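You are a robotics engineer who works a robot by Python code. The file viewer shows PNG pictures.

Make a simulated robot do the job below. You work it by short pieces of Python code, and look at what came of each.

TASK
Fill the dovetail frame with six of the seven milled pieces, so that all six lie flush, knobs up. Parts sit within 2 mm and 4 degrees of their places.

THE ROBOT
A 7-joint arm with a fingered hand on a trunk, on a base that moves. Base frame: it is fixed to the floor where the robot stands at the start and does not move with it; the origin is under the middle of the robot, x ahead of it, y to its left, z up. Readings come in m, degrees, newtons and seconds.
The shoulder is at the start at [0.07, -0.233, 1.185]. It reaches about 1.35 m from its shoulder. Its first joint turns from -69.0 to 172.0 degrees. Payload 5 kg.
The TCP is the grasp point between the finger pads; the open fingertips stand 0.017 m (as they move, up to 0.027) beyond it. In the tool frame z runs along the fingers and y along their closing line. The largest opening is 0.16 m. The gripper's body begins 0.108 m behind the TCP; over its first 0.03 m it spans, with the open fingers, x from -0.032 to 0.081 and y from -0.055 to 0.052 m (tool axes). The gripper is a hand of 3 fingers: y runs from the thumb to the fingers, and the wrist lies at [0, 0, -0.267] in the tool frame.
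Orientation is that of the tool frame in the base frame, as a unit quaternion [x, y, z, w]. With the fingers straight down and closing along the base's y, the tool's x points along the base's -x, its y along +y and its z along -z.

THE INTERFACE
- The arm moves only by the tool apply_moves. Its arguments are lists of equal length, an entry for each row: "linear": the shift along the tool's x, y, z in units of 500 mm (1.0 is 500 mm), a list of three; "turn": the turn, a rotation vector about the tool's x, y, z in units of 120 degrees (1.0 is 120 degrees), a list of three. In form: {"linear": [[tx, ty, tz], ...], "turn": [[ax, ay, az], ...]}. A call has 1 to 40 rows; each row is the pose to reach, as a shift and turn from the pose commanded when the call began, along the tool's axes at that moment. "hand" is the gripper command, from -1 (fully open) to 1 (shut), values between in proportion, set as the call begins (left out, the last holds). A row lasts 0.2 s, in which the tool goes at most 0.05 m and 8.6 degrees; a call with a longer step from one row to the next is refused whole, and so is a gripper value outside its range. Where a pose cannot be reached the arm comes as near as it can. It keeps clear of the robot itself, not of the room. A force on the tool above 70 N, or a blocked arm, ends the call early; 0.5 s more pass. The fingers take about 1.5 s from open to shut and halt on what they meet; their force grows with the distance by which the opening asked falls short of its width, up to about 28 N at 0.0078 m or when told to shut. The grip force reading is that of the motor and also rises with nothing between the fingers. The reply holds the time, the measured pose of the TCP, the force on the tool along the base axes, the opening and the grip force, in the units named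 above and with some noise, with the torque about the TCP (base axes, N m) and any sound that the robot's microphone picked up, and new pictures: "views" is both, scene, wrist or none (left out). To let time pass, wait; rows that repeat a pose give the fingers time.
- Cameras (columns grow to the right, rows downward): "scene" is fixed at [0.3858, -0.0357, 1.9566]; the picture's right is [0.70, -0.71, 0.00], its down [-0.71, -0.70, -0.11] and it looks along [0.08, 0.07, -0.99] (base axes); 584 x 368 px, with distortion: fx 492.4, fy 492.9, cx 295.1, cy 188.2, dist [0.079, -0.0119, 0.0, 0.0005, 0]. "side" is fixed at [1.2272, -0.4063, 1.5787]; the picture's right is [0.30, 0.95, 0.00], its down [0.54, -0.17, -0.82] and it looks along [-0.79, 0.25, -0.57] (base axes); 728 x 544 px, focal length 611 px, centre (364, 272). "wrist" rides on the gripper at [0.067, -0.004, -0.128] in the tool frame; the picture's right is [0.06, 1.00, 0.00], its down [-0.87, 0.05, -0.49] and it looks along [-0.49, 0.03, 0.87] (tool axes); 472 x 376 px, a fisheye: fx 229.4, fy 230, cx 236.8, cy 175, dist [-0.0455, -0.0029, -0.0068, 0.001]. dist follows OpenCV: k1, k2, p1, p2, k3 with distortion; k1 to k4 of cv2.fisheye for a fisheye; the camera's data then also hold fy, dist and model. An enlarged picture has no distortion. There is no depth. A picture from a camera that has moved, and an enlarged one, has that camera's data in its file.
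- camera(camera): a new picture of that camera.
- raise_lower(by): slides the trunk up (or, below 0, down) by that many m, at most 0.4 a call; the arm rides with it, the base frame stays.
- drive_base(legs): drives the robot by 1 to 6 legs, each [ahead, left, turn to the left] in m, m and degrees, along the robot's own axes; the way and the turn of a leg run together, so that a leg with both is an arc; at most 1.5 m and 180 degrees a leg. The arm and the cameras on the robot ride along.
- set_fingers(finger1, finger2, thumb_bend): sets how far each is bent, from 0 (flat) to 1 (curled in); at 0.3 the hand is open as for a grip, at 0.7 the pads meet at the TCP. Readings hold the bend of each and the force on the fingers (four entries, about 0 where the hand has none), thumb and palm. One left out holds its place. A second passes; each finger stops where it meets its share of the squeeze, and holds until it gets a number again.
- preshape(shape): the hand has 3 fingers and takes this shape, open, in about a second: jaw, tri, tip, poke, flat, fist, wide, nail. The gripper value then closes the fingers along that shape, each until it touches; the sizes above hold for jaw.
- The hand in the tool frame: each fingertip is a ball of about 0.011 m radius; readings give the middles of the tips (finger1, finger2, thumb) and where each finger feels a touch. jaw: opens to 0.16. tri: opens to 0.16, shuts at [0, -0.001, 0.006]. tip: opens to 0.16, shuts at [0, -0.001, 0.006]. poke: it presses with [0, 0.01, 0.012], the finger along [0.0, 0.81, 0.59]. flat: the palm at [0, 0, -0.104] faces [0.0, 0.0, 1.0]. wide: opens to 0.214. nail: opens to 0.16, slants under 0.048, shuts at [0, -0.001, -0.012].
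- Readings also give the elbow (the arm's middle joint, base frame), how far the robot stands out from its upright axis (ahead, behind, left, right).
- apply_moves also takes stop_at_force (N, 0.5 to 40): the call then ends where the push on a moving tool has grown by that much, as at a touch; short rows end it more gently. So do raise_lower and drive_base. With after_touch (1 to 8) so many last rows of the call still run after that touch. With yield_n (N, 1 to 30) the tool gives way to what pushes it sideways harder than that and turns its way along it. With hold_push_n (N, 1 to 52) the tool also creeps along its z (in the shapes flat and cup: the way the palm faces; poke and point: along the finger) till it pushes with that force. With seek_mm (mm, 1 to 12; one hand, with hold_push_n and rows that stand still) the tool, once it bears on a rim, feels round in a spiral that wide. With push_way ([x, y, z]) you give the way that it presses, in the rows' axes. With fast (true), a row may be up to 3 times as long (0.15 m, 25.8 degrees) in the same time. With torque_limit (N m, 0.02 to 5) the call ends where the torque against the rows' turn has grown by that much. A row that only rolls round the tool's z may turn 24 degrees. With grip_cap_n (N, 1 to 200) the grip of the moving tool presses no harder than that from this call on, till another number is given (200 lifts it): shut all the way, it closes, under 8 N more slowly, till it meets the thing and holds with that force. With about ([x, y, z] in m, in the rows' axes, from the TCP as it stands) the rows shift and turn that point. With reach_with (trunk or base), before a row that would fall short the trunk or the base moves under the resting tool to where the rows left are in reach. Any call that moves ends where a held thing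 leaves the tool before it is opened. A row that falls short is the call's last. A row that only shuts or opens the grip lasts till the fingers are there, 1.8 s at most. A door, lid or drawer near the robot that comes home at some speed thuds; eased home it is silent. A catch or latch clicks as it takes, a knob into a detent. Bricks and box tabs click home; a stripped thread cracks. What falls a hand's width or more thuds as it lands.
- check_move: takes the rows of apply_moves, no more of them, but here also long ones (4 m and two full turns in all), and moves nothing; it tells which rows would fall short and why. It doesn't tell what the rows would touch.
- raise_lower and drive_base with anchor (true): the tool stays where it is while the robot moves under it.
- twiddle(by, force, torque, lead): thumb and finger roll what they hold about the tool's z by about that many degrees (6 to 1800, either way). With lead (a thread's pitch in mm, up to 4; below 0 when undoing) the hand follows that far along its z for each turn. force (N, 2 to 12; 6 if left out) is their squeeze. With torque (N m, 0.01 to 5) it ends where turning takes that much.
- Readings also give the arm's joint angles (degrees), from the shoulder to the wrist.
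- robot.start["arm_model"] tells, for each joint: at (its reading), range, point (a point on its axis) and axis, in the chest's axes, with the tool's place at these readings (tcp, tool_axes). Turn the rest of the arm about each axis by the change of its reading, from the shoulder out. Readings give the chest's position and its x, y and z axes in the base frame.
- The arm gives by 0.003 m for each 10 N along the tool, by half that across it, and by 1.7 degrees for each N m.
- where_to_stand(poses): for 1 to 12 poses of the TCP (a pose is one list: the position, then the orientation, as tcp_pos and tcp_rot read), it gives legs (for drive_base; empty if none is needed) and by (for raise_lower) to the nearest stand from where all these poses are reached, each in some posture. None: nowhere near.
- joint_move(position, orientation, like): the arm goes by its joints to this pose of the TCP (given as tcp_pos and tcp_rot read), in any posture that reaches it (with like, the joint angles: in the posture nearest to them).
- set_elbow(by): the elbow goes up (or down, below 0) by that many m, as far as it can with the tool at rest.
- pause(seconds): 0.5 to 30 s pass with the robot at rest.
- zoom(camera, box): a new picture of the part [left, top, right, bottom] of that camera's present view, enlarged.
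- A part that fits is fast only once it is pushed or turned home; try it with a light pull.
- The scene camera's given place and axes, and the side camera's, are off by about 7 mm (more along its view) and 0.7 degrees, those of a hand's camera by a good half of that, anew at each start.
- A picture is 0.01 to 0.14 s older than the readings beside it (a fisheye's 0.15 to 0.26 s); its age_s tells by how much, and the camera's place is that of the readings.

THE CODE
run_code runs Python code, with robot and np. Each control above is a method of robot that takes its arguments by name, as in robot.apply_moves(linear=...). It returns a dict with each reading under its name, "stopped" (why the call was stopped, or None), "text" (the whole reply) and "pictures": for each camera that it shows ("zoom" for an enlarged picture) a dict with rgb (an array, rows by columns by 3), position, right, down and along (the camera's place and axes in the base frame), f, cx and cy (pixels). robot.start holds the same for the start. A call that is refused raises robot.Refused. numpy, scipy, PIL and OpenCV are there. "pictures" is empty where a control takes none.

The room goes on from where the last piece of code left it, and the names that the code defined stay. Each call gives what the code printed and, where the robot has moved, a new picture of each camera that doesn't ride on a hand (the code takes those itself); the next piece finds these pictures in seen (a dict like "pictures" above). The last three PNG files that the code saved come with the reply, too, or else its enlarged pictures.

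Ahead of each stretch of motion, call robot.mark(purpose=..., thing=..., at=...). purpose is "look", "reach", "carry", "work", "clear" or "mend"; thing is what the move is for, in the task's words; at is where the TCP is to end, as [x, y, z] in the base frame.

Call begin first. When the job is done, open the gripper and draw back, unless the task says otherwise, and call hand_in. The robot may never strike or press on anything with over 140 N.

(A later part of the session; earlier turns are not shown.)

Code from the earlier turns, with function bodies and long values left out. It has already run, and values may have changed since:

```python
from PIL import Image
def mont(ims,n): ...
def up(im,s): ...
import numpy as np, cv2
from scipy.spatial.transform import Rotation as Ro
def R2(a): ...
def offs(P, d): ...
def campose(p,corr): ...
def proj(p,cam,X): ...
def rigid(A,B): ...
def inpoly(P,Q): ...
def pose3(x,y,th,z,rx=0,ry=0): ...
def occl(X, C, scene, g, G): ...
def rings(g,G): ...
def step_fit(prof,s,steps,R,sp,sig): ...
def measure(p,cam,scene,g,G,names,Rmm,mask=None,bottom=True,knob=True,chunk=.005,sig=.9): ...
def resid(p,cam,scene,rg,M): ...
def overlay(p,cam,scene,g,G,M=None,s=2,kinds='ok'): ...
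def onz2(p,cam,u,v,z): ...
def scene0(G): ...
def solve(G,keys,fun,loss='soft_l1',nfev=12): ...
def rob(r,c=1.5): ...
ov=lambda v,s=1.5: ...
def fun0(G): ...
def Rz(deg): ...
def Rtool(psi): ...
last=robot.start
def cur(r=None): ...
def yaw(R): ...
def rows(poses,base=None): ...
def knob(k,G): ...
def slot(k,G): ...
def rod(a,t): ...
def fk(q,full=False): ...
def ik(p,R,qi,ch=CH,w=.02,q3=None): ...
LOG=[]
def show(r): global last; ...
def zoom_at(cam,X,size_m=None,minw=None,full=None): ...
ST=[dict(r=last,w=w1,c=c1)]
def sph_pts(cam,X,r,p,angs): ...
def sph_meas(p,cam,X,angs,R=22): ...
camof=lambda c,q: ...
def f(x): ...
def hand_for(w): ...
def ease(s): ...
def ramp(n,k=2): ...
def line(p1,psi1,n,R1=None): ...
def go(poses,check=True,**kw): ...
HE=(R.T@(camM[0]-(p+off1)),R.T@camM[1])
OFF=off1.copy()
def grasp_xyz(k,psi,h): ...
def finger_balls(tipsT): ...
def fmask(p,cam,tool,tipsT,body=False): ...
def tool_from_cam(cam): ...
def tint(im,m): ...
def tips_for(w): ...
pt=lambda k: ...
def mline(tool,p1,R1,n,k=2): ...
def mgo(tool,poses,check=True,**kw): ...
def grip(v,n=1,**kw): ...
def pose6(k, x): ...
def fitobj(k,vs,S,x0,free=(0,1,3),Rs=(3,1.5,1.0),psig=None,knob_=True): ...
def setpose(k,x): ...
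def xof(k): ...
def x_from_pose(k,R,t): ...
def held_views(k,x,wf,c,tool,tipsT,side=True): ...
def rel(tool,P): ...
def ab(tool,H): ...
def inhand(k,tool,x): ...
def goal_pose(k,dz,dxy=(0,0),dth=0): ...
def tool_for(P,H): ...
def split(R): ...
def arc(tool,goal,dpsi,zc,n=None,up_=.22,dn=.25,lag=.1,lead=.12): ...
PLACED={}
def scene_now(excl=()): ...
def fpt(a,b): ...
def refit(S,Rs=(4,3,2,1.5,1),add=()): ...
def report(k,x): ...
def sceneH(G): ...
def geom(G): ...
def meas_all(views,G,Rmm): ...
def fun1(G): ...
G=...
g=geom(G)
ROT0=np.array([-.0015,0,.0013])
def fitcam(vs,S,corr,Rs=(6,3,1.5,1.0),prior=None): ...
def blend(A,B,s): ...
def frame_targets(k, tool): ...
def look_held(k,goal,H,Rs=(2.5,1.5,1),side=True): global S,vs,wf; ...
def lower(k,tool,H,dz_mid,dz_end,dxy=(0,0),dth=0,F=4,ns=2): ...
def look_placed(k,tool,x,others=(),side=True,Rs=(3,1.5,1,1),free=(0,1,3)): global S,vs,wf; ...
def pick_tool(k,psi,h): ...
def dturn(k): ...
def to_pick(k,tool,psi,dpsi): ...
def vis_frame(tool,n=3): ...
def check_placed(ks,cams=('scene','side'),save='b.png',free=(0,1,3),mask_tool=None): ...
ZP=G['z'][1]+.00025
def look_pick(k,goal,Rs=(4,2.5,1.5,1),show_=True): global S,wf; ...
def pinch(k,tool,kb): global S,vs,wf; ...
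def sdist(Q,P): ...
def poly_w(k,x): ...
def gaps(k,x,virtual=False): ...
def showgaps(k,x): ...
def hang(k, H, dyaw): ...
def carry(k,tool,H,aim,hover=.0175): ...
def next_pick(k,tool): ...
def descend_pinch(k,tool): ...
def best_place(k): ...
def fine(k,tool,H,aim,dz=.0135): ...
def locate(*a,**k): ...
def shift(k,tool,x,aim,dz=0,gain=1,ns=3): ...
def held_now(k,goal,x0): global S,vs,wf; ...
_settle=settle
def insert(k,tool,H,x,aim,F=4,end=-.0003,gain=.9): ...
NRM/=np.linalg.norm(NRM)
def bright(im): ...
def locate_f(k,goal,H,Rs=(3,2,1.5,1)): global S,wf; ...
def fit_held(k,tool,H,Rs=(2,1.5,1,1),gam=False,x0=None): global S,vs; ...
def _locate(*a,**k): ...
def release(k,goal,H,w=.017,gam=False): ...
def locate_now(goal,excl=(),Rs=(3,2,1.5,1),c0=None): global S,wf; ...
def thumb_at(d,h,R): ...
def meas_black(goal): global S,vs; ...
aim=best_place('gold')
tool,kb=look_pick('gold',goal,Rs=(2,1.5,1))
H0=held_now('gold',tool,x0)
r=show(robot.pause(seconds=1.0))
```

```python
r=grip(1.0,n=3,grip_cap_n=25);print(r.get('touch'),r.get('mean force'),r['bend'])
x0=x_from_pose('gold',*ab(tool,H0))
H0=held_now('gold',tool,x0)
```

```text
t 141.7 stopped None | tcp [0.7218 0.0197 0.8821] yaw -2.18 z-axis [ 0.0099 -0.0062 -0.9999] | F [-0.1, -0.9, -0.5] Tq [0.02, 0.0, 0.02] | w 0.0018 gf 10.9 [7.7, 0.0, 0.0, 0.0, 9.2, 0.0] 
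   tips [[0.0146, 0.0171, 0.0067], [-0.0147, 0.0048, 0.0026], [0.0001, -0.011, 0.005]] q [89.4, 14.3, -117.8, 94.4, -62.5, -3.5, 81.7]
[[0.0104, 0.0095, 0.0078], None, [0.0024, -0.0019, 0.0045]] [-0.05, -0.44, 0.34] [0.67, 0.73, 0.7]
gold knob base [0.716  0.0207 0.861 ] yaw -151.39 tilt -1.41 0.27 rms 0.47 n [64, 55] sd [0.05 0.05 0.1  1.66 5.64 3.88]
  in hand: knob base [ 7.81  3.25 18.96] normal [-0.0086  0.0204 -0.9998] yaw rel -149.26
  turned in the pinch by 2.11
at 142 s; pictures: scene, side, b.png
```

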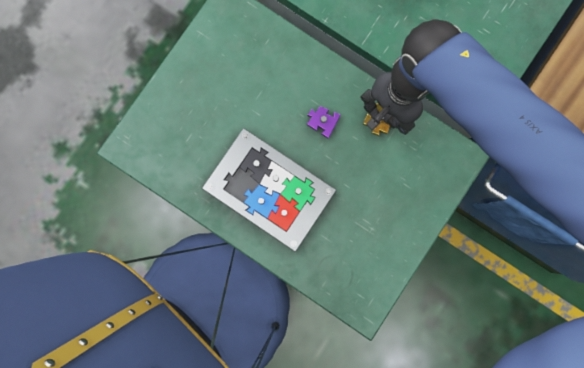

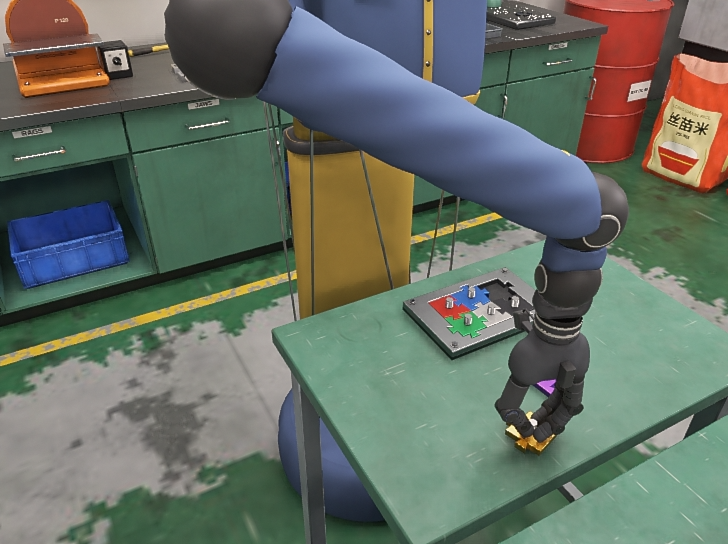

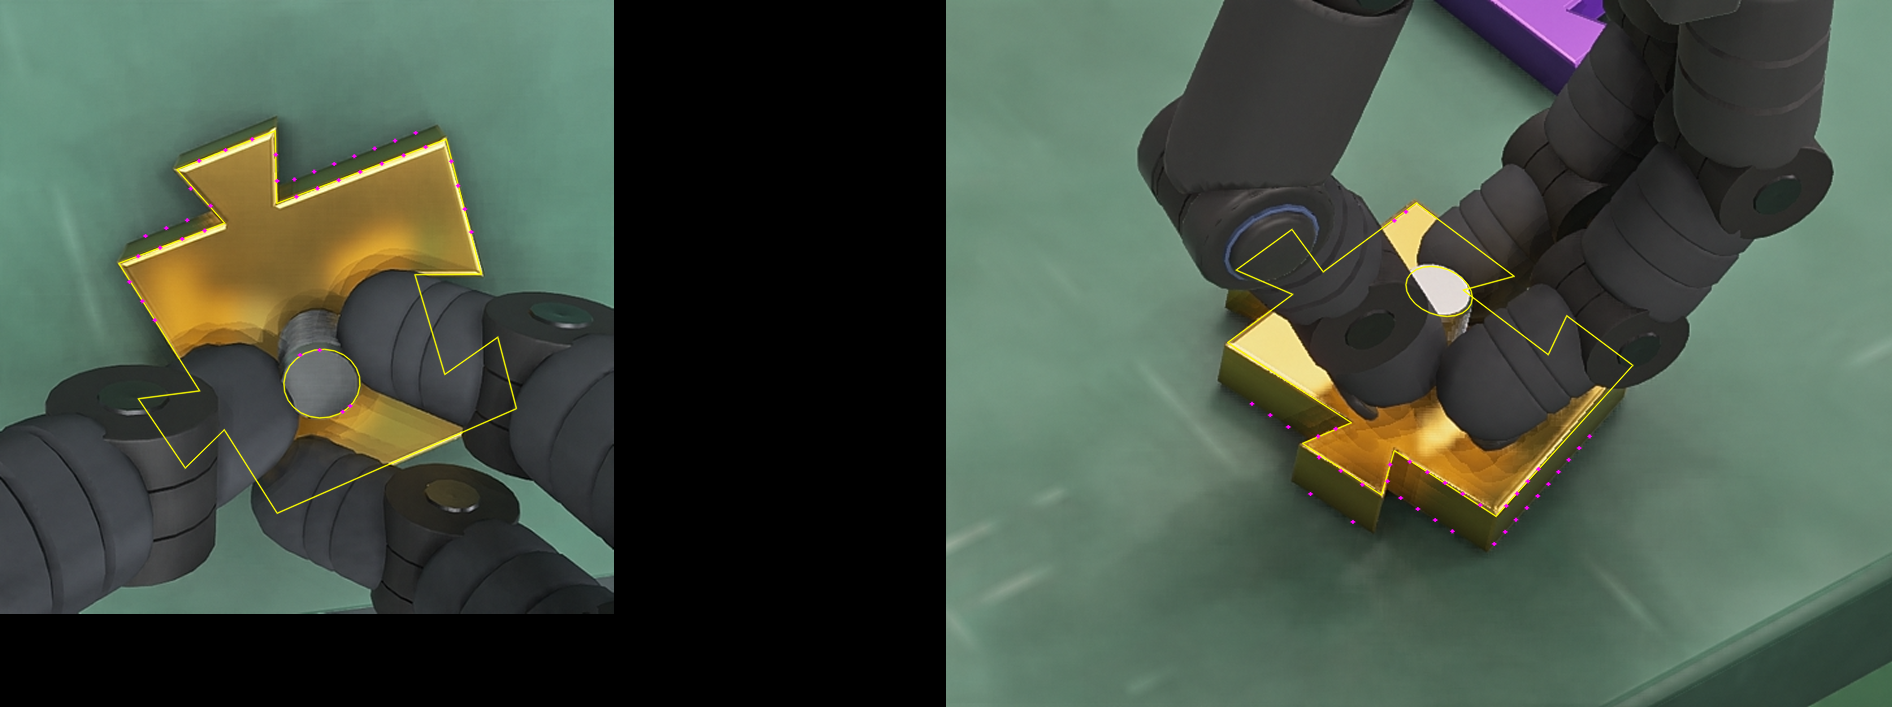

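```python
H=hang('gold',H0,3)
goal=tool_for(goal_pose('gold',.018,*aim),H)
robot.mark(purpose='carry',thing='gold piece',at=(goal[0]-OFF-[0,0,.018]).tolist())
P=[(tool[0]+[0,0,z],tool[1]) for z in (.001,.003,.006,.010)]
r=mgo(tool,_settle(P,3));print(r.get('touch'),r.get('mean force'),r['bend'])
tool1=P[-1]
x0=x_from_pose('gold',*ab(tool1,H))
H1=held_now('gold',tool1,x0)
```

```text
t 143.2 stopped None | tcp [0.7201 0.0217 0.8926] yaw -2.18 z-axis [ 0.0078 -0.0081 -0.9999] | F [-0.3, 0.3, -3.6] Tq [0.0, 0.0, 0.02] | w 0.0016 gf 24.8 [16.4, 0.0, 0.0, 0.0, 21.3, 0.0] 
   tips [[0.0146, 0.0171, 0.0067], [-0.0155, 0.0012, 0.0021], [-0.0004, -0.0085, 0.0037]] q [90.0, 14.5, -117.2, 95.1, -63.3, -3.2, 82.3]
[[0.0115, 0.0114, 0.0055], None, [0.0011, -0.0021, 0.0043]] [-0.18, -0.04, -3.62] [0.67, 0.74, 0.71]
gold knob base [0.7166 0.0209 0.8724] yaw -145.26 tilt -6.26 -4.69 rms 0.86 n [53, 37] sd [0.06 0.06 0.16 2.42 7.2  5.13]
  in hand: knob base [ 7.2   3.51 17.52] normal [ 0.0809  0.1016 -0.9915] yaw rel -143.13
  turned in the pinch by 8.24
at 143 s; pictures: scene, side, b.png
```

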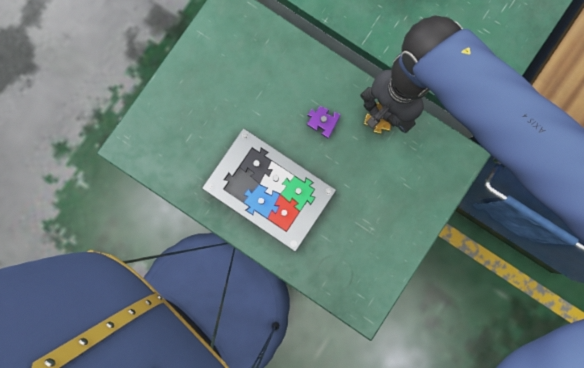

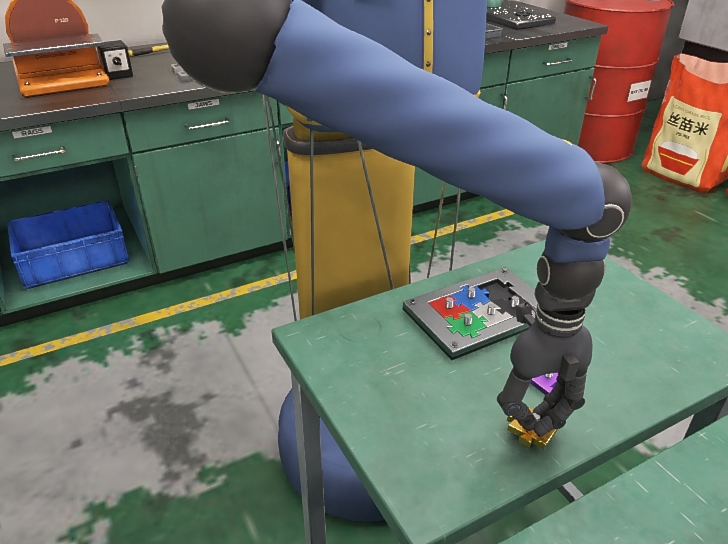

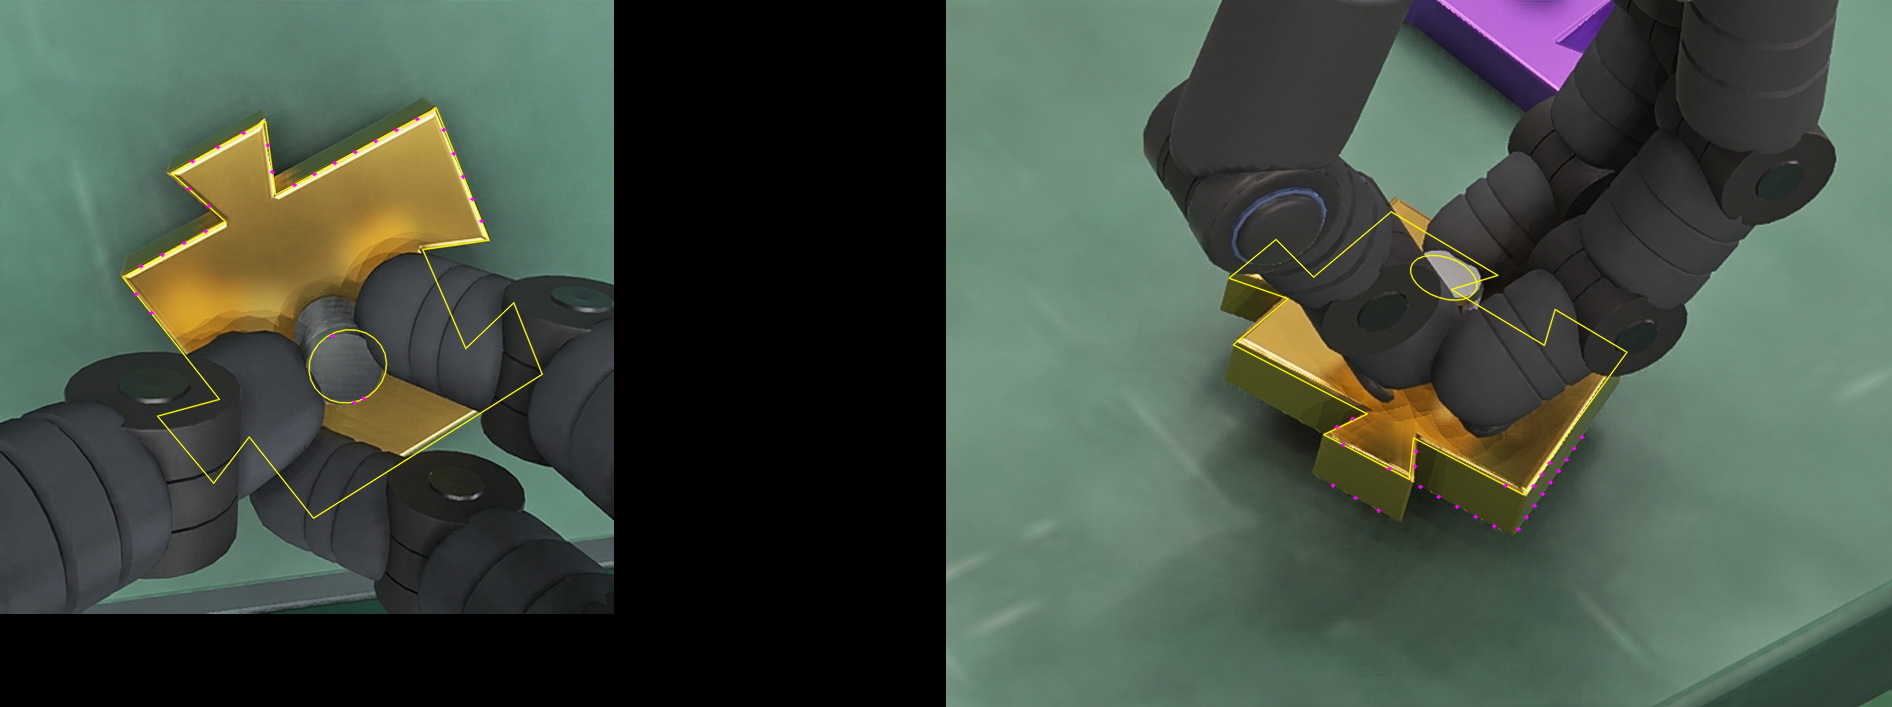

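```python
print('NRM',NRM)
tA,_=None,None
wf=robot.camera(camera='wrist')['pictures']['wrist']
camE=(tool1[0]+tool1[1]@HE[0],tool1[1]@HE[1]);nom=campose(wf,np.zeros(6));c0=np.r_[nom[1].T@(camE[0]-nom[0]),ROT0]
print('c0',c0*1e3, 'last located c',ST[-1]['c']*1e3)
c1=ST[-1]['c'];t1=tool_from_cam(campose(wf,c1));print(t1[0],tool1[0])
x=x_from_pose('gold',*ab(t1,H1))
for c_,t_ in ((c1,t1),):
    vs=held_views('gold',x,wf,c_,t_,last['fingertips'])
    for it in range(3):
        x,S=fitobj('gold',vs,scene_now(),x,free=range(6),Rs=(3,2,1,1),psig=[.003,.003,.003,.1,.1,.1])
    H1=inhand('gold',t_,x)
Image.fromarray(mont([overlay(v['p'],v['cam'],S,g,G,v['M'],1.3) for v in vs],2)).save('b.png')
```

```text
NRM [ 0.036   0.058  -0.9977]
c0 [-6.8969 -0.691  -0.0037 -1.5     0.      1.3   ] last located c [-4.8391 -2.5892 -1.2196 -2.3356 -0.1864  1.9151]
[0.7215 0.0193 0.8902] [0.7236 0.0172 0.89  ]
gold knob base [0.7145 0.0227 0.8715] yaw -144.96 tilt -5.07 -1.56 rms 0.59 n [59, 43] sd [0.06 0.06 0.14 2.12 6.36 4.48]
gold knob base [0.7145 0.0227 0.8715] yaw -144.97 tilt -5.09 -1.58 rms 0.58 n [61, 43] sd [0.06 0.06 0.14 2.1  6.23 4.37]
gold knob base [0.7145 0.0227 0.8715] yaw -144.97 tilt -5.09 -1.58 rms 0.58 n [61, 43] sd [0.06 0.06 0.14 2.1  6.23 4.37]
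  in hand: knob base [ 7.21  3.28 18.63] normal [ 0.0246  0.084  -0.9962] yaw rel -142.81
at 143 s; pictures: b.png
```

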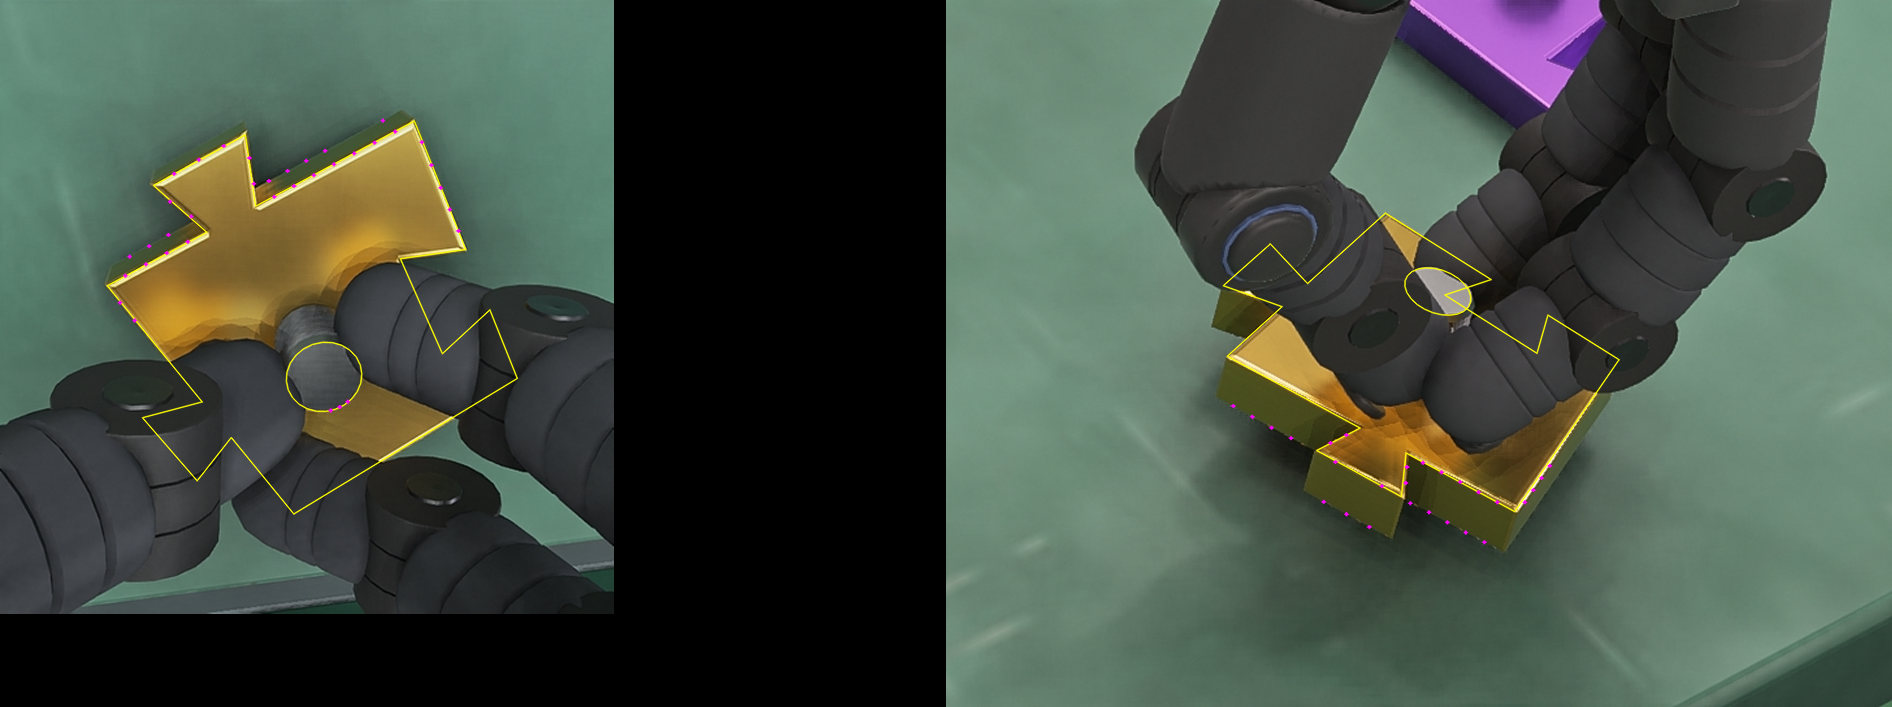

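```python
H=H1;tool=t1
aim=(R2(G['pframe'][2])@np.array([-.00043,-.00065]),np.radians(-.2))
def settle(p,n=2): return p+[p[-1]]*max(n,3)
def carry_path(k,tool,H,aim,hover):
    goal=tool_for(goal_pose(k,hover,*aim),H);dpsi=(yaw(goal[1])-yaw(tool[1])+180)%360-180
    D=np.linalg.norm(goal[0][:2]-tool[0][:2]);n=int(max(abs(dpsi)/8.2+5,D/.022+7,14))
    P=arc(tool,goal,dpsi,.929,n=n,up_=4/n,dn=5/n,lag=2/n,lead=3.5/n)
    psi0,t0=split(tool[1]);_,t1=split(goal[1]);sr=np.r_[0,ramp(n-3,2),1,1]
    return [(p,Rtool(psi0+dpsi*s)@Ro.from_rotvec(t0+(t1-t0)*s).as_matrix()) for (p,_),s in zip(P,sr)],goal,dpsi
P,goal,dpsi=carry_path('gold',tool,H,aim,.018)
print(dpsi,len(P),goal[0],yaw(goal[1]))
kn={o:(PLACED[o][:2],ZP+.0176) for o in PLACED};kn['purple']=(np.array([.62,.11]),.8615+.0176)
for p in P:
    R,t=ab(p,H);top=np.c_[g['gold'],np.zeros(len(g['gold']))]@R.T+t;bot=top-R[:,2]*.012
    d={o:round(float(np.abs(sdist(np.array([c]),bot[:,:2])).min()*1e3-6.2),1) for o,(c,z) in kn.items() if bot[:,2].min()<z+.003}
    print(p[0].round(4),'bot %.4f'%bot[:,2].min(),{o:v for o,v in d.items() if v<40})
print(robot.check_move(**rows(settle(P),tool))['text'])
```

```text
155.77532023501198 23 [0.3837 0.1441 0.9053] 153.6200705517991
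[0.7215 0.0193 0.8963] bot 0.8624 {}
[0.7215 0.0193 0.9096] bot 0.8758 {}
[0.7183 0.0204 0.9229] bot 0.8892 {}
[0.7093 0.0238 0.929 ] bot 0.8955 {}
[0.6951 0.029  0.929 ] bot 0.8957 {}
[0.6766 0.0358 0.929 ] bot 0.8959 {}
[0.6545 0.044  0.929 ] bot 0.8961 {}
[0.6296 0.0532 0.929 ] bot 0.8963 {}
[0.6026 0.0632 0.929 ] bot 0.8965 {}
[0.5743 0.0737 0.929 ] bot 0.8967 {}
[0.5454 0.0843 0.929 ] bot 0.8970 {}
[0.5167 0.0949 0.929 ] bot 0.8972 {}
[0.4889 0.1052 0.929 ] bot 0.8974 {}
[0.4629 0.1148 0.929 ] bot 0.8976 {}
[0.4393 0.1235 0.929 ] bot 0.8978 {}
[0.4189 0.1311 0.929 ] bot 0.8980 {}
[0.4025 0.1371 0.929 ] bot 0.8982 {}
[0.3908 0.1415 0.929 ] bot 0.8985 {}
[0.3846 0.1438 0.9265] bot 0.8962 {}
[0.3837 0.1441 0.9207] bot 0.8905 {}
[0.3837 0.1441 0.9137] bot 0.8835 {'blue': 23.7, 'white': 33.5, 'black': 13.6}
[0.3837 0.1441 0.9078] bot 0.8777 {'blue': 23.7, 'white': 33.5, 'black': 13.6}
[0.3837 0.1441 0.9053] bot 0.8752 {'blue': 23.7, 'white': 33.5, 'black': 13.6}
every row is in reach
fingertips at the last pose, as now bent (base frame): [[0.39, 0.123, 0.901], [0.37, 0.151, 0.904], [0.388, 0.154, 0.901]]
at 143 s; pictures: scene, side
```

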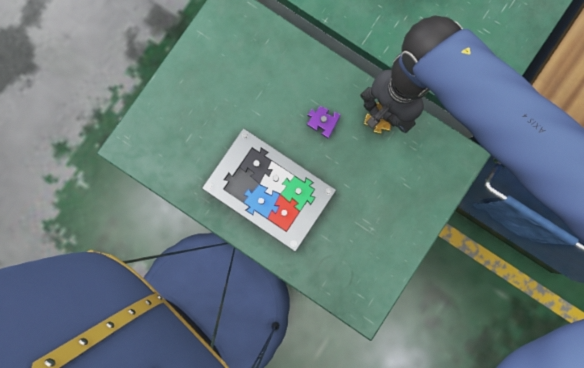

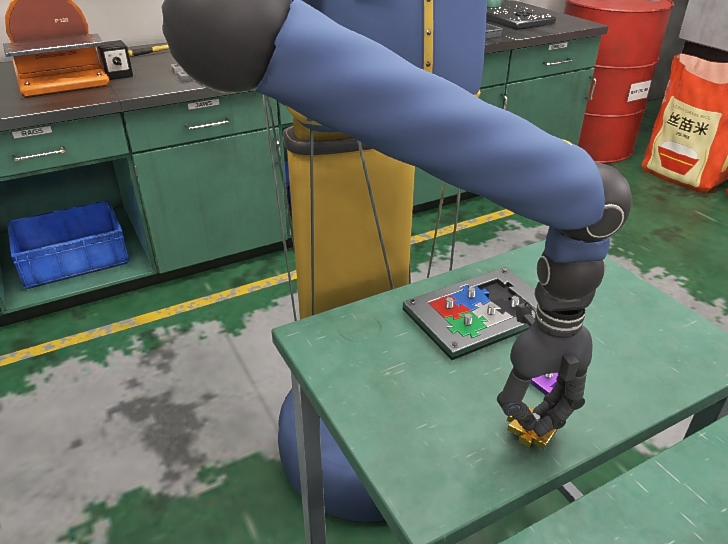

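```python
robot.mark(purpose='carry',thing='gold piece',at=(goal[0]-OFF-[0,0,.018]).tolist())
r=mgo(tool,settle(P));print(r.get('touch'),r.get('mean force'))
tool=locate_f('gold',goal,H)
H,x=fit_held('gold',tool,H,Rs=(3,2,1.5,1))
```

```text
Traceback (most recent call last):
  File "code88", line 2, in <module>
    r=mgo(tool,settle(P));print(r.get('touch'),r.get('mean force'))
  File "code19", line 10, in mgo
    return show(robot.apply_moves(**a,**kw))
                ~~~~~~~~~~~~~~~~~^^^^^^^^^^
Refused: row 4 steps farther than a row can; nothing moved
at 143 s; pictures: scene, side
```

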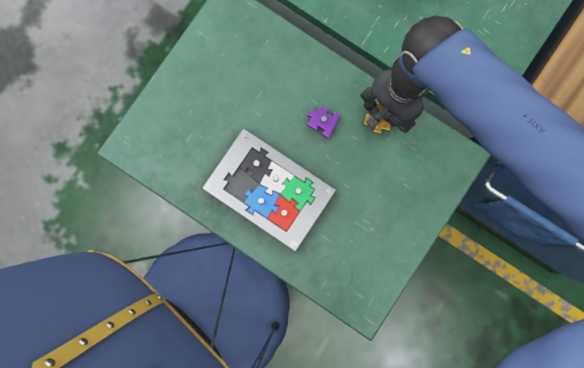

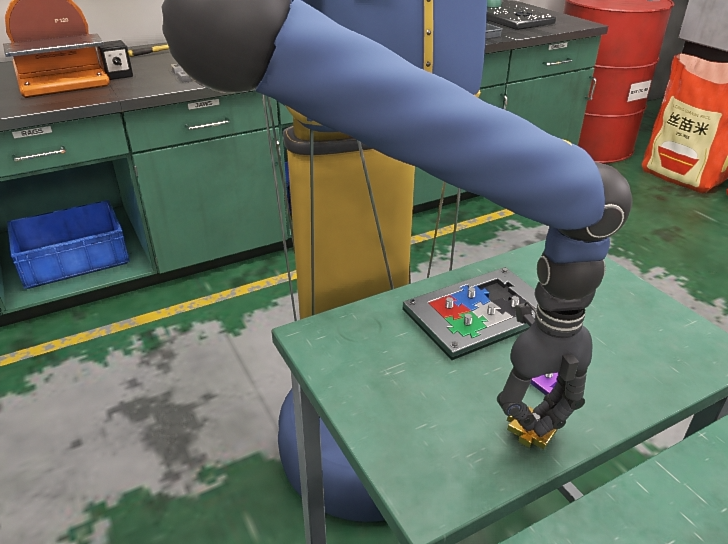

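```python
def carry_path(k,tool,H,aim,hover):
    goal=tool_for(goal_pose(k,hover,*aim),H);dpsi=(yaw(goal[1])-yaw(tool[1])+180)%360-180
    n=25
    P=arc(tool,goal,dpsi,.929,n=n,up_=4/n,dn=5/n,lag=2/n,lead=3.5/n)
    psi0,t0=split(tool[1]);_,t1=split(goal[1]);sr=np.r_[0,ramp(n-3,2),1,1]
    return [(p,Rtool(psi0+dpsi*s)@Ro.from_rotvec(t0+(t1-t0)*s).as_matrix()) for (p,_),s in zip(P,sr)],goal,dpsi
P,goal,dpsi=carry_path('gold',tool,H,aim,.018)
print(max(np.degrees(Ro.from_matrix(a[1].T@b[1]).magnitude()) for a,b in zip(P,P[1:])))
robot.mark(purpose='carry',thing='gold piece',at=(goal[0]-OFF-[0,0,.018]).tolist())
r=mgo(tool,settle(P));print(r.get('touch'),r.get('mean force'))
tool=locate_f('gold',goal,H)
H,x=fit_held('gold',tool,H,Rs=(3,2,1.5,1))
```

```text
7.793947139019831
t 149.1 stopped None | tcp [0.3829 0.1468 0.9066] yaw 153.51 z-axis [-0.0143 -0.0869 -0.9961] | F [0.2, -0.2, -3.7] Tq [0.02, -0.01, -0.02] | w 0.0001 gf 25.1 [17.0, 0.0, 0.0, 0.1, 21.9, 0.1] 
   tips [[0.0146, 0.0171, 0.0067], [-0.0155, 0.0014, 0.0038], [-0.0004, -0.0085, 0.0037]] q [93.0, -9.8, -121.4, 120.3, -64.1, -9.4, -27.0]
[[0.0123, 0.0096, 0.006], None, [0.0013, -0.0017, 0.004]] [-0.22, 0.08, -3.39]
corr [ 2.2725 -4.8343 -2.7001 -1.9391 -0.2833  1.4918] rms 0.59 n 922 
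 tool in model [0.3835 0.1422 0.9047] yaw 153.54 z-axis [-0.0133 -0.0912 -0.9957] minus reading [ 0.641  -4.6354 -1.9172]
gold knob base [0.3886 0.1348 0.8867] yaw 10.96 tilt -0.70 0.67 rms 0.49 n [61, 82] sd [0.06 0.09 0.12 2.95 3.52 3.87]
  in hand: knob base [ 7.33  2.76 18.5 ] normal [ 0.0338  0.0715 -0.9969] yaw rel -142.58
  gold off its place: a -0.57 b -2.22 mm, top 17.50 mm over the frame, turn -0.06, tilt -0.70 0.67
  gaps {'frame': -0.01, 'black': -0.39, 'white': 1.49, 'blue': -0.58}
at 149 s; pictures: scene, side, b.png
```

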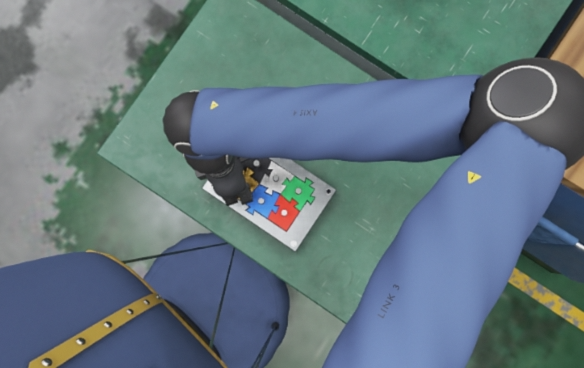

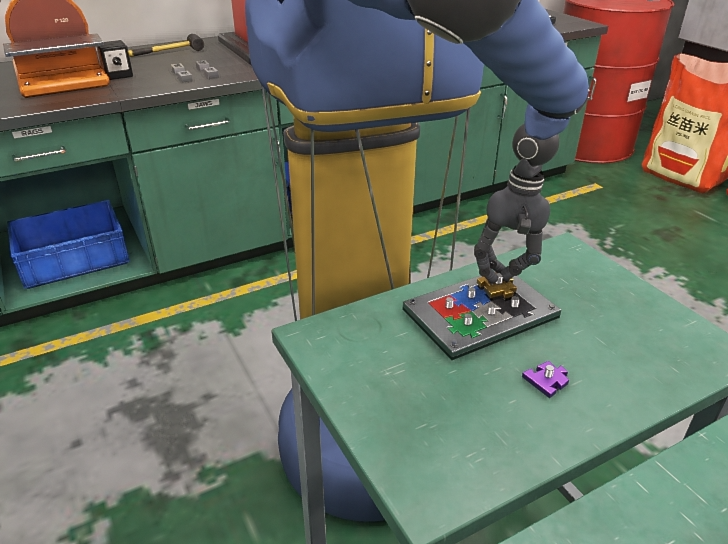

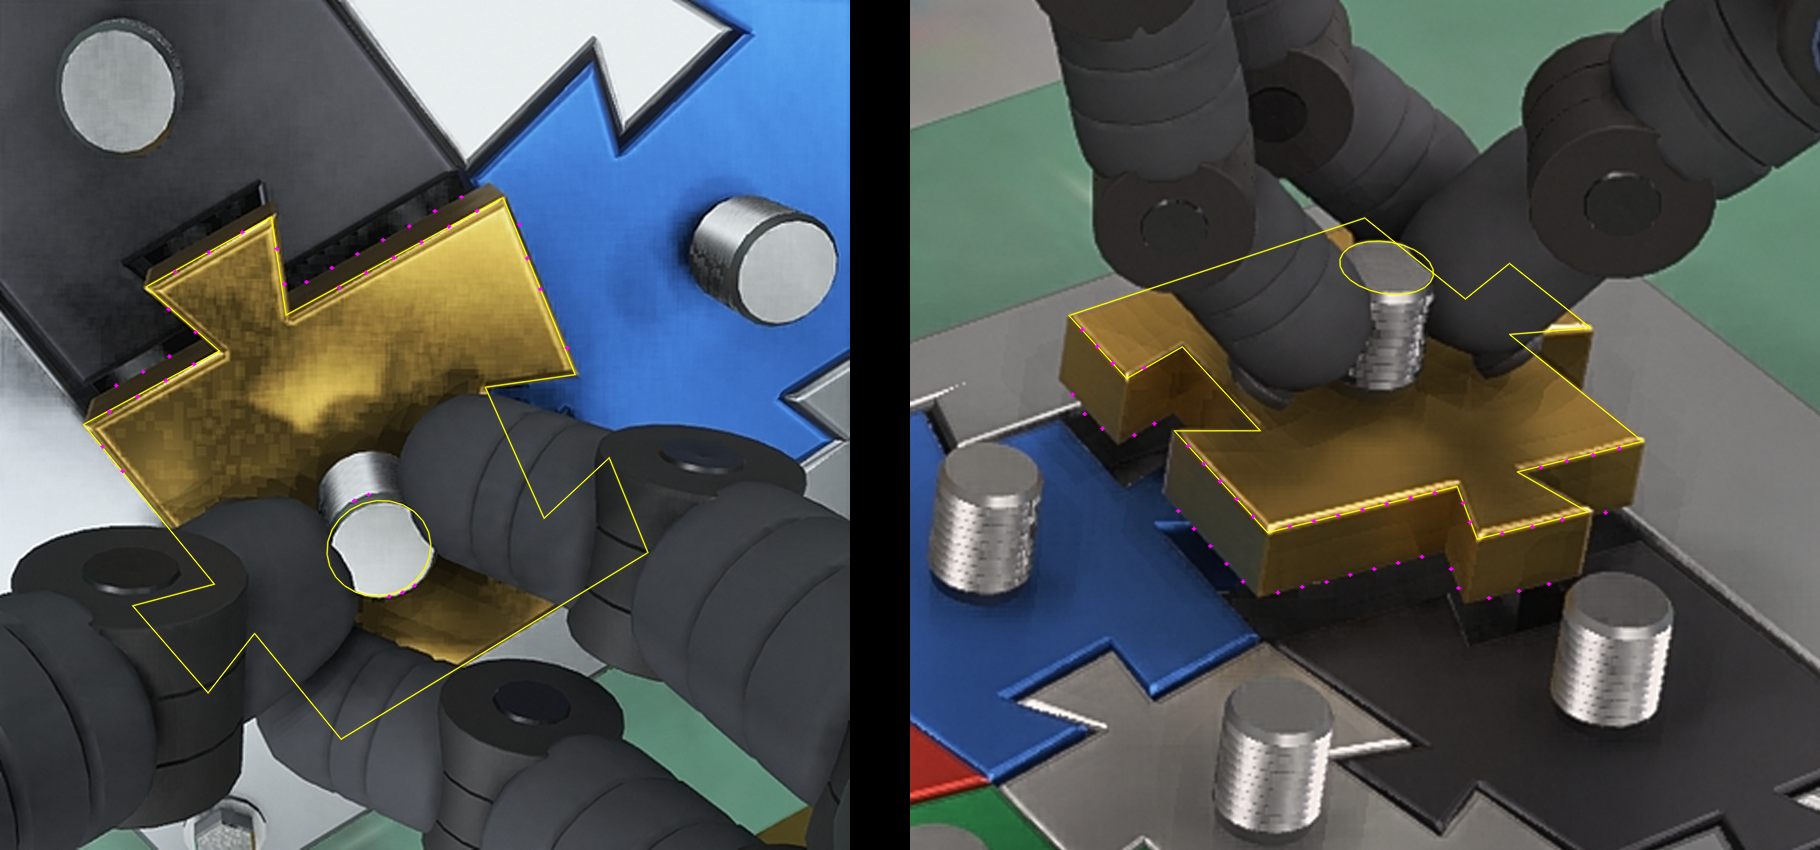

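```python
aimb=(R2(G['pframe'][2])@np.array([-.00035,-.00025]),np.radians(-.2))
r,goal=fine('gold',tool,H,aimb,dz=.0135);print(r.get('touch'),r.get('mean force'))
tool=locate_f('gold',goal,H)
H,x=fit_held('gold',tool,H)
```

```text
t 150.5 stopped None | tcp [0.382  0.1476 0.9024] yaw 153.37 z-axis [-0.0039 -0.0772 -0.997 ] | F [-0.1, 0.4, -4.4] Tq [0.06, 0.01, 0.0] | w 0.0002 gf 25.3 [18.1, 0.0, 0.0, 0.0, 22.6, 0.1] 
   tips [[0.0146, 0.0171, 0.0067], [-0.0155, 0.0014, 0.0038], [-0.0004, -0.0085, 0.0037]] q [92.7, -10.0, -121.7, 120.2, -64.0, -10.6, -26.7]
[[0.0117, 0.0106, 0.0057], None, [0.0009, -0.0028, 0.0045]] [-0.05, 0.07, -3.37]
corr [ 2.0757 -2.5886 -1.7057 -0.9205  1.6712  1.289 ] rms 0.58 n 901 
 tool in model [0.3836 0.1442 0.9007] yaw 153.48 z-axis [-0.0021 -0.0829 -0.9966] minus reading [ 1.6416 -3.3639 -1.6752]
gold knob base [0.389 0.137 0.883] yaw 11.11 tilt -0.62 0.00 rms 0.46 n [62, 81] sd [0.06 0.08 0.11 2.9  3.46 3.83]
  in hand: knob base [ 7.43  2.69 18.28] normal [ 0.0304  0.0655 -0.9974] yaw rel -142.37
  gold off its place: a 0.27 b -0.09 mm, top 13.76 mm over the frame, turn 0.09, tilt -0.62 0.00
  gaps {'frame': 0.99, 'black': -0.25, 'white': 1.65, 'blue': -0.27}
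at 151 s; pictures: scene, side, b.png
```

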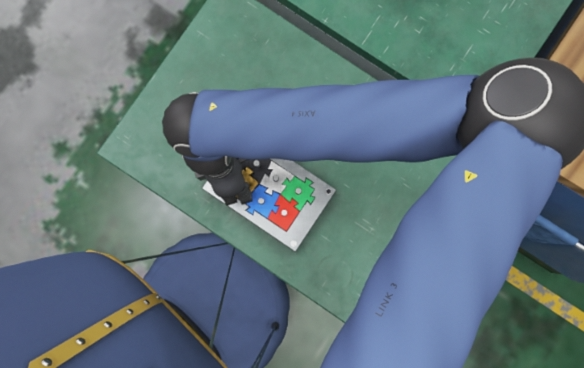

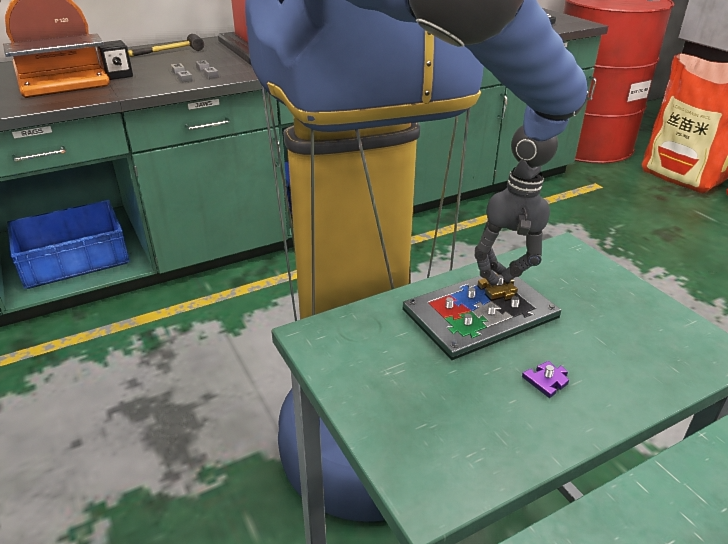

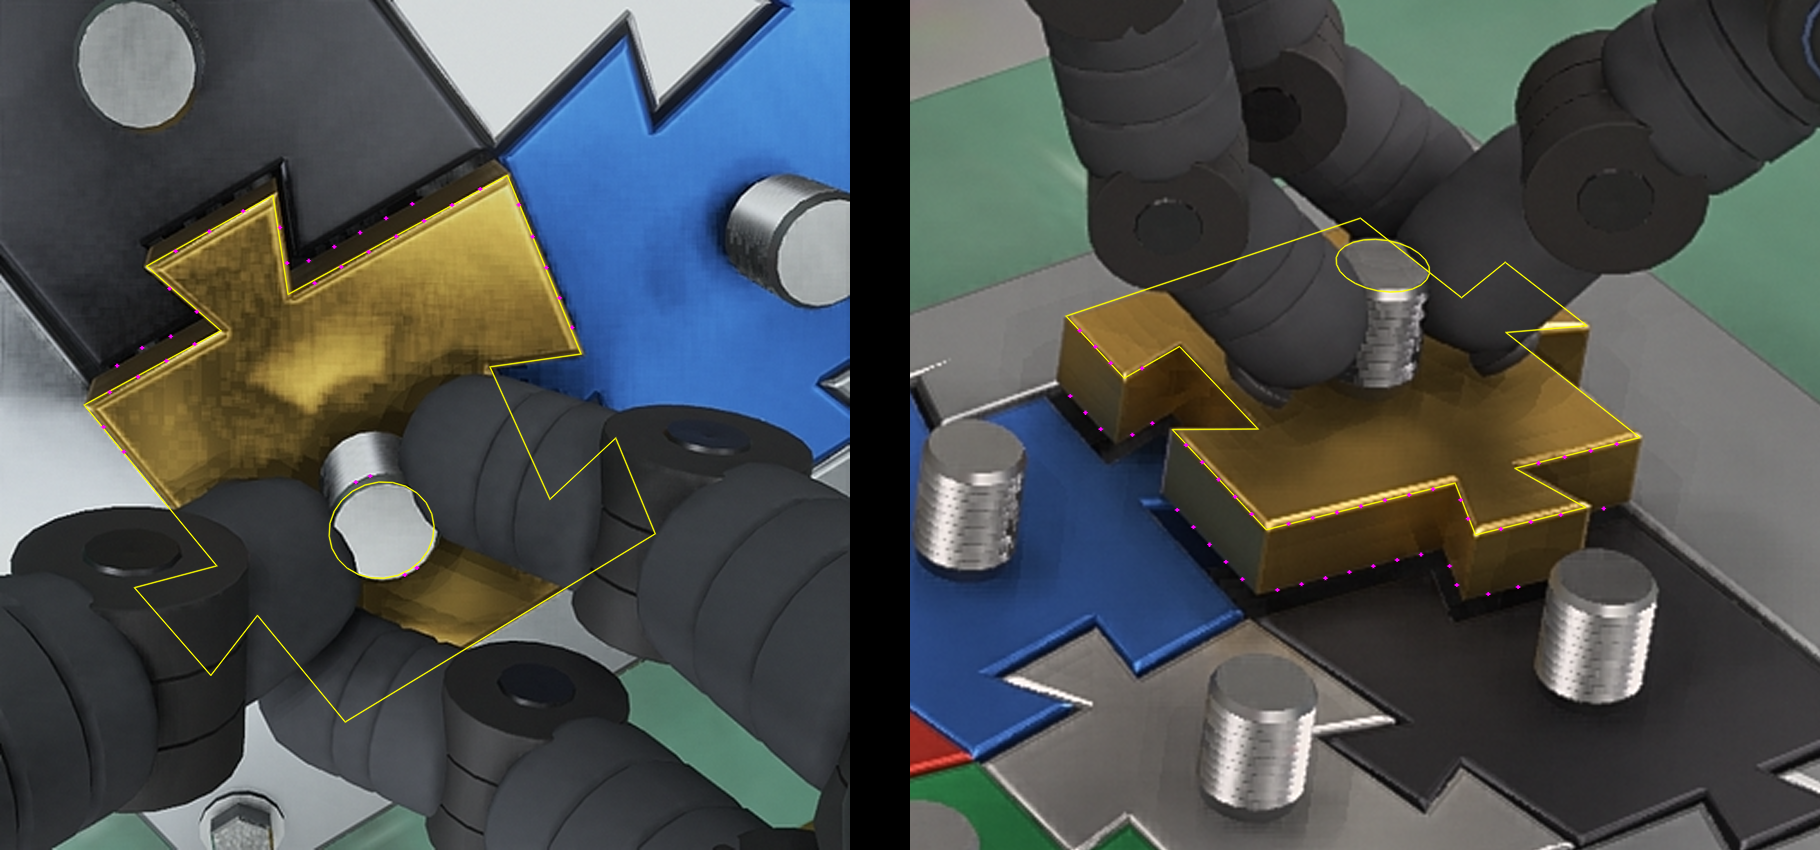

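```python
aim2=(R2(G['pframe'][2])@np.array([-.0004,-.00045]),np.radians(-.15))
z0=cur()[0][2]
r,goal=insert('gold',tool,H,x,aim2,F=5);print(r.get('touch'),r.get('mean force'),'sank',z0-cur()[0][2])
g_=(goal[0]+[0,0,max(0,(cur()[0][2]-z0)+(tool[0][2]-goal[0][2]))],goal[1])
tool=locate_f('gold',g_,H)
H2,x=fit_held('gold',tool,H)
```

```text
t 152.7 stopped stopped in row 9: the force on the tool changed by as much as was asked; the commanded pose now lies on the row's line, as far along as the tool got | tcp [0.3827 0.1478 0.8893] yaw 153.37 z-axis [-0.0039 -0.0772 -0.997 ] | F [-0.1, -0.6, -3.2] Tq [-0.01, 0.02, 0.01] | w 0.0002 gf 24.5 [18.2, 0.1, 0.0, 0.0, 23.6, 0.0] 
   tips [[0.0146, 0.0171, 0.0067], [-0.0155, 0.0014, 0.0038], [-0.0004, -0.0085, 0.0037]] q [91.6, -10.1, -122.7, 119.4, -63.6, -11.5, -27.5]
[[0.0125, 0.0098, 0.0061], None, [0.0009, -0.0028, 0.0054]] [0.99, 0.4, 1.98] sank 0.0131
corr [ 2.833  -3.0102 -1.6686  1.3746 -0.7007  1.3938] rms 0.61 n 878 
 tool in model [0.3841 0.1437 0.8875] yaw 153.45 z-axis [ 0.0007 -0.0812 -0.9967] minus reading [ 1.3537 -4.0596 -1.8135]
gold knob base [0.3892 0.1365 0.8691] yaw 11.47 tilt -0.04 -0.94 rms 0.60 n [53, 58] sd [0.07 0.08 0.15 3.35 4.98 5.58]
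  in hand: knob base [ 7.16  2.87 18.88] normal [ 0.0219  0.079  -0.9966] yaw rel -141.98
  gold off its place: a 0.31 b -0.66 mm, top -0.07 mm over the frame, turn 0.45, tilt -0.04 -0.94
  gaps {'frame': 0.93, 'black': -0.19, 'white': 1.16, 'blue': -0.33}
at 153 s; pictures: scene, side, b.png
```

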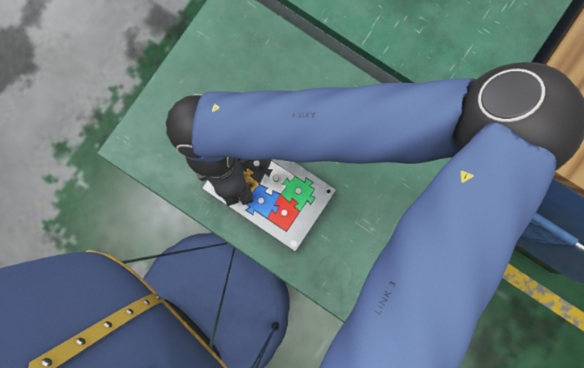

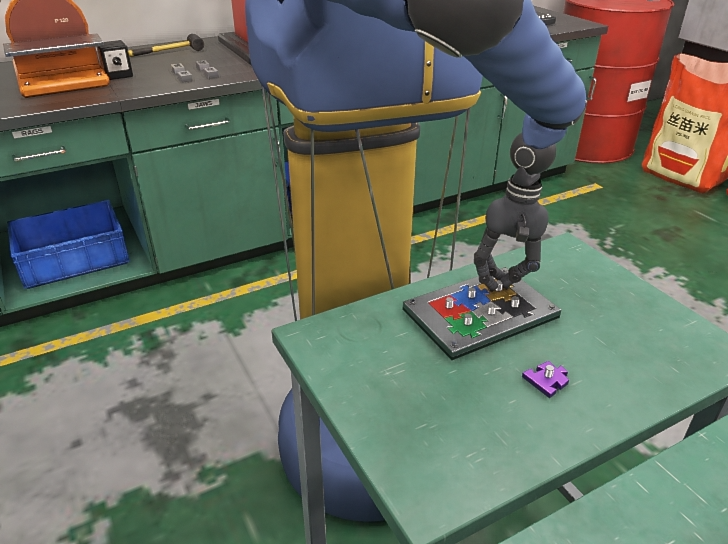

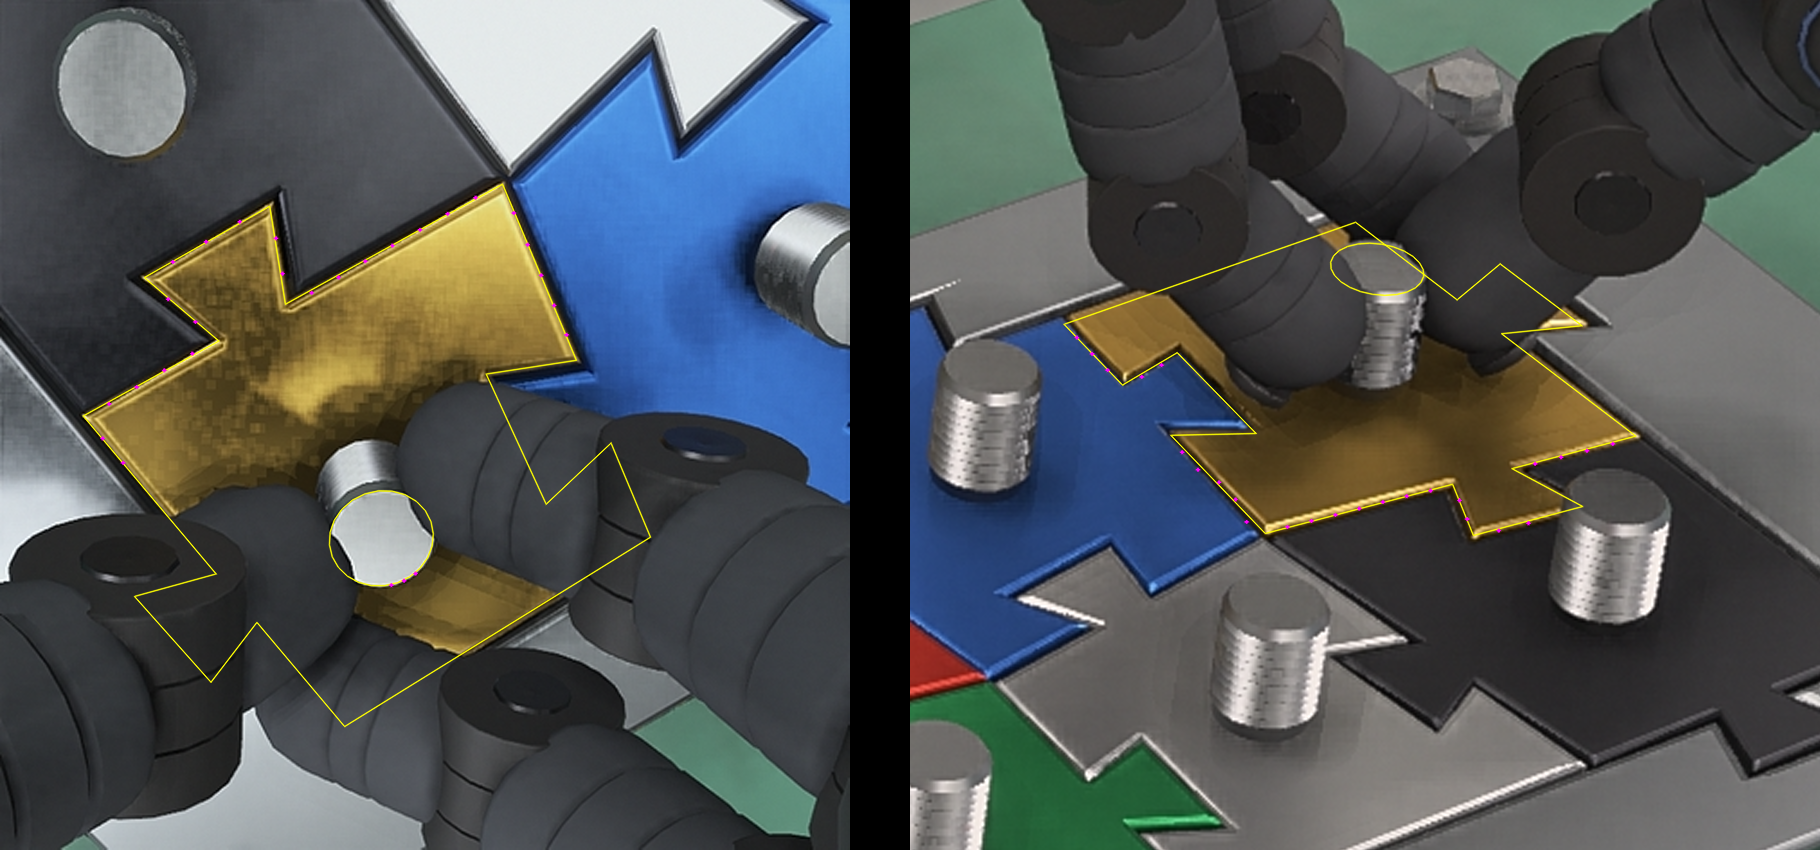

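```python
robot.mark(purpose='clear',thing='gold piece',at=[0.58,-0.17,1.02])
r=grip(hand_for(.019),n=1);print(r.get('touch'),r.get('mean force'))
PLACED['gold']=np.r_[x[:2],ZP,x[3],0,0]
tool=locate_f('gold',tool,H2)
H3,x=fit_held('gold',tool,H2,x0=PLACED['gold'])
```

```text
t 154.2 stopped None | tcp [0.3823 0.1483 0.8898] yaw 153.51 z-axis [ 0.0001 -0.078  -0.997 ] | F [-0.6, -0.1, 3.4] Tq [0.1, 0.0, -0.02] | w 0.0235 gf 0.1 [0.2, 0.0, 0.1, 0.1, 3.2, 0.0] 
   tips [[0.0152, 0.0201, 0.0058], [-0.0152, 0.0205, 0.0063], [-0.0005, -0.0237, 0.0041]] q [91.6, -10.1, -122.6, 119.4, -63.6, -11.5, -27.5]
[None, None, [-0.0068, -0.0267, 0.0184]] [-0.27, -0.47, 1.39]
corr [ 2.3585 -4.3058 -2.451  -0.7534 -0.4189  2.4355] rms 0.61 n 849 
 tool in model [0.3841 0.1435 0.8884] yaw 153.48 z-axis [ 0.0001 -0.0824 -0.9966] minus reading [ 1.8386 -4.7936 -1.426 ]
gold knob base [0.389  0.1363 0.8695] yaw 11.40 tilt -0.21 0.27 rms 0.47 n [68, 60] sd [0.07 0.06 0.12 2.36 3.62 4.71]
  in hand: knob base [ 6.89  2.88 19.44] normal [ 0.0395  0.0683 -0.9969] yaw rel -142.07
  gold off its place: a 0.10 b -0.81 mm, top 0.25 mm over the frame, turn 0.38, tilt -0.21 0.27
  gaps {'frame': 0.82, 'black': -0.03, 'white': 1.12, 'blue': -0.07}
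at 154 s; pictures: scene, side, b.png
```

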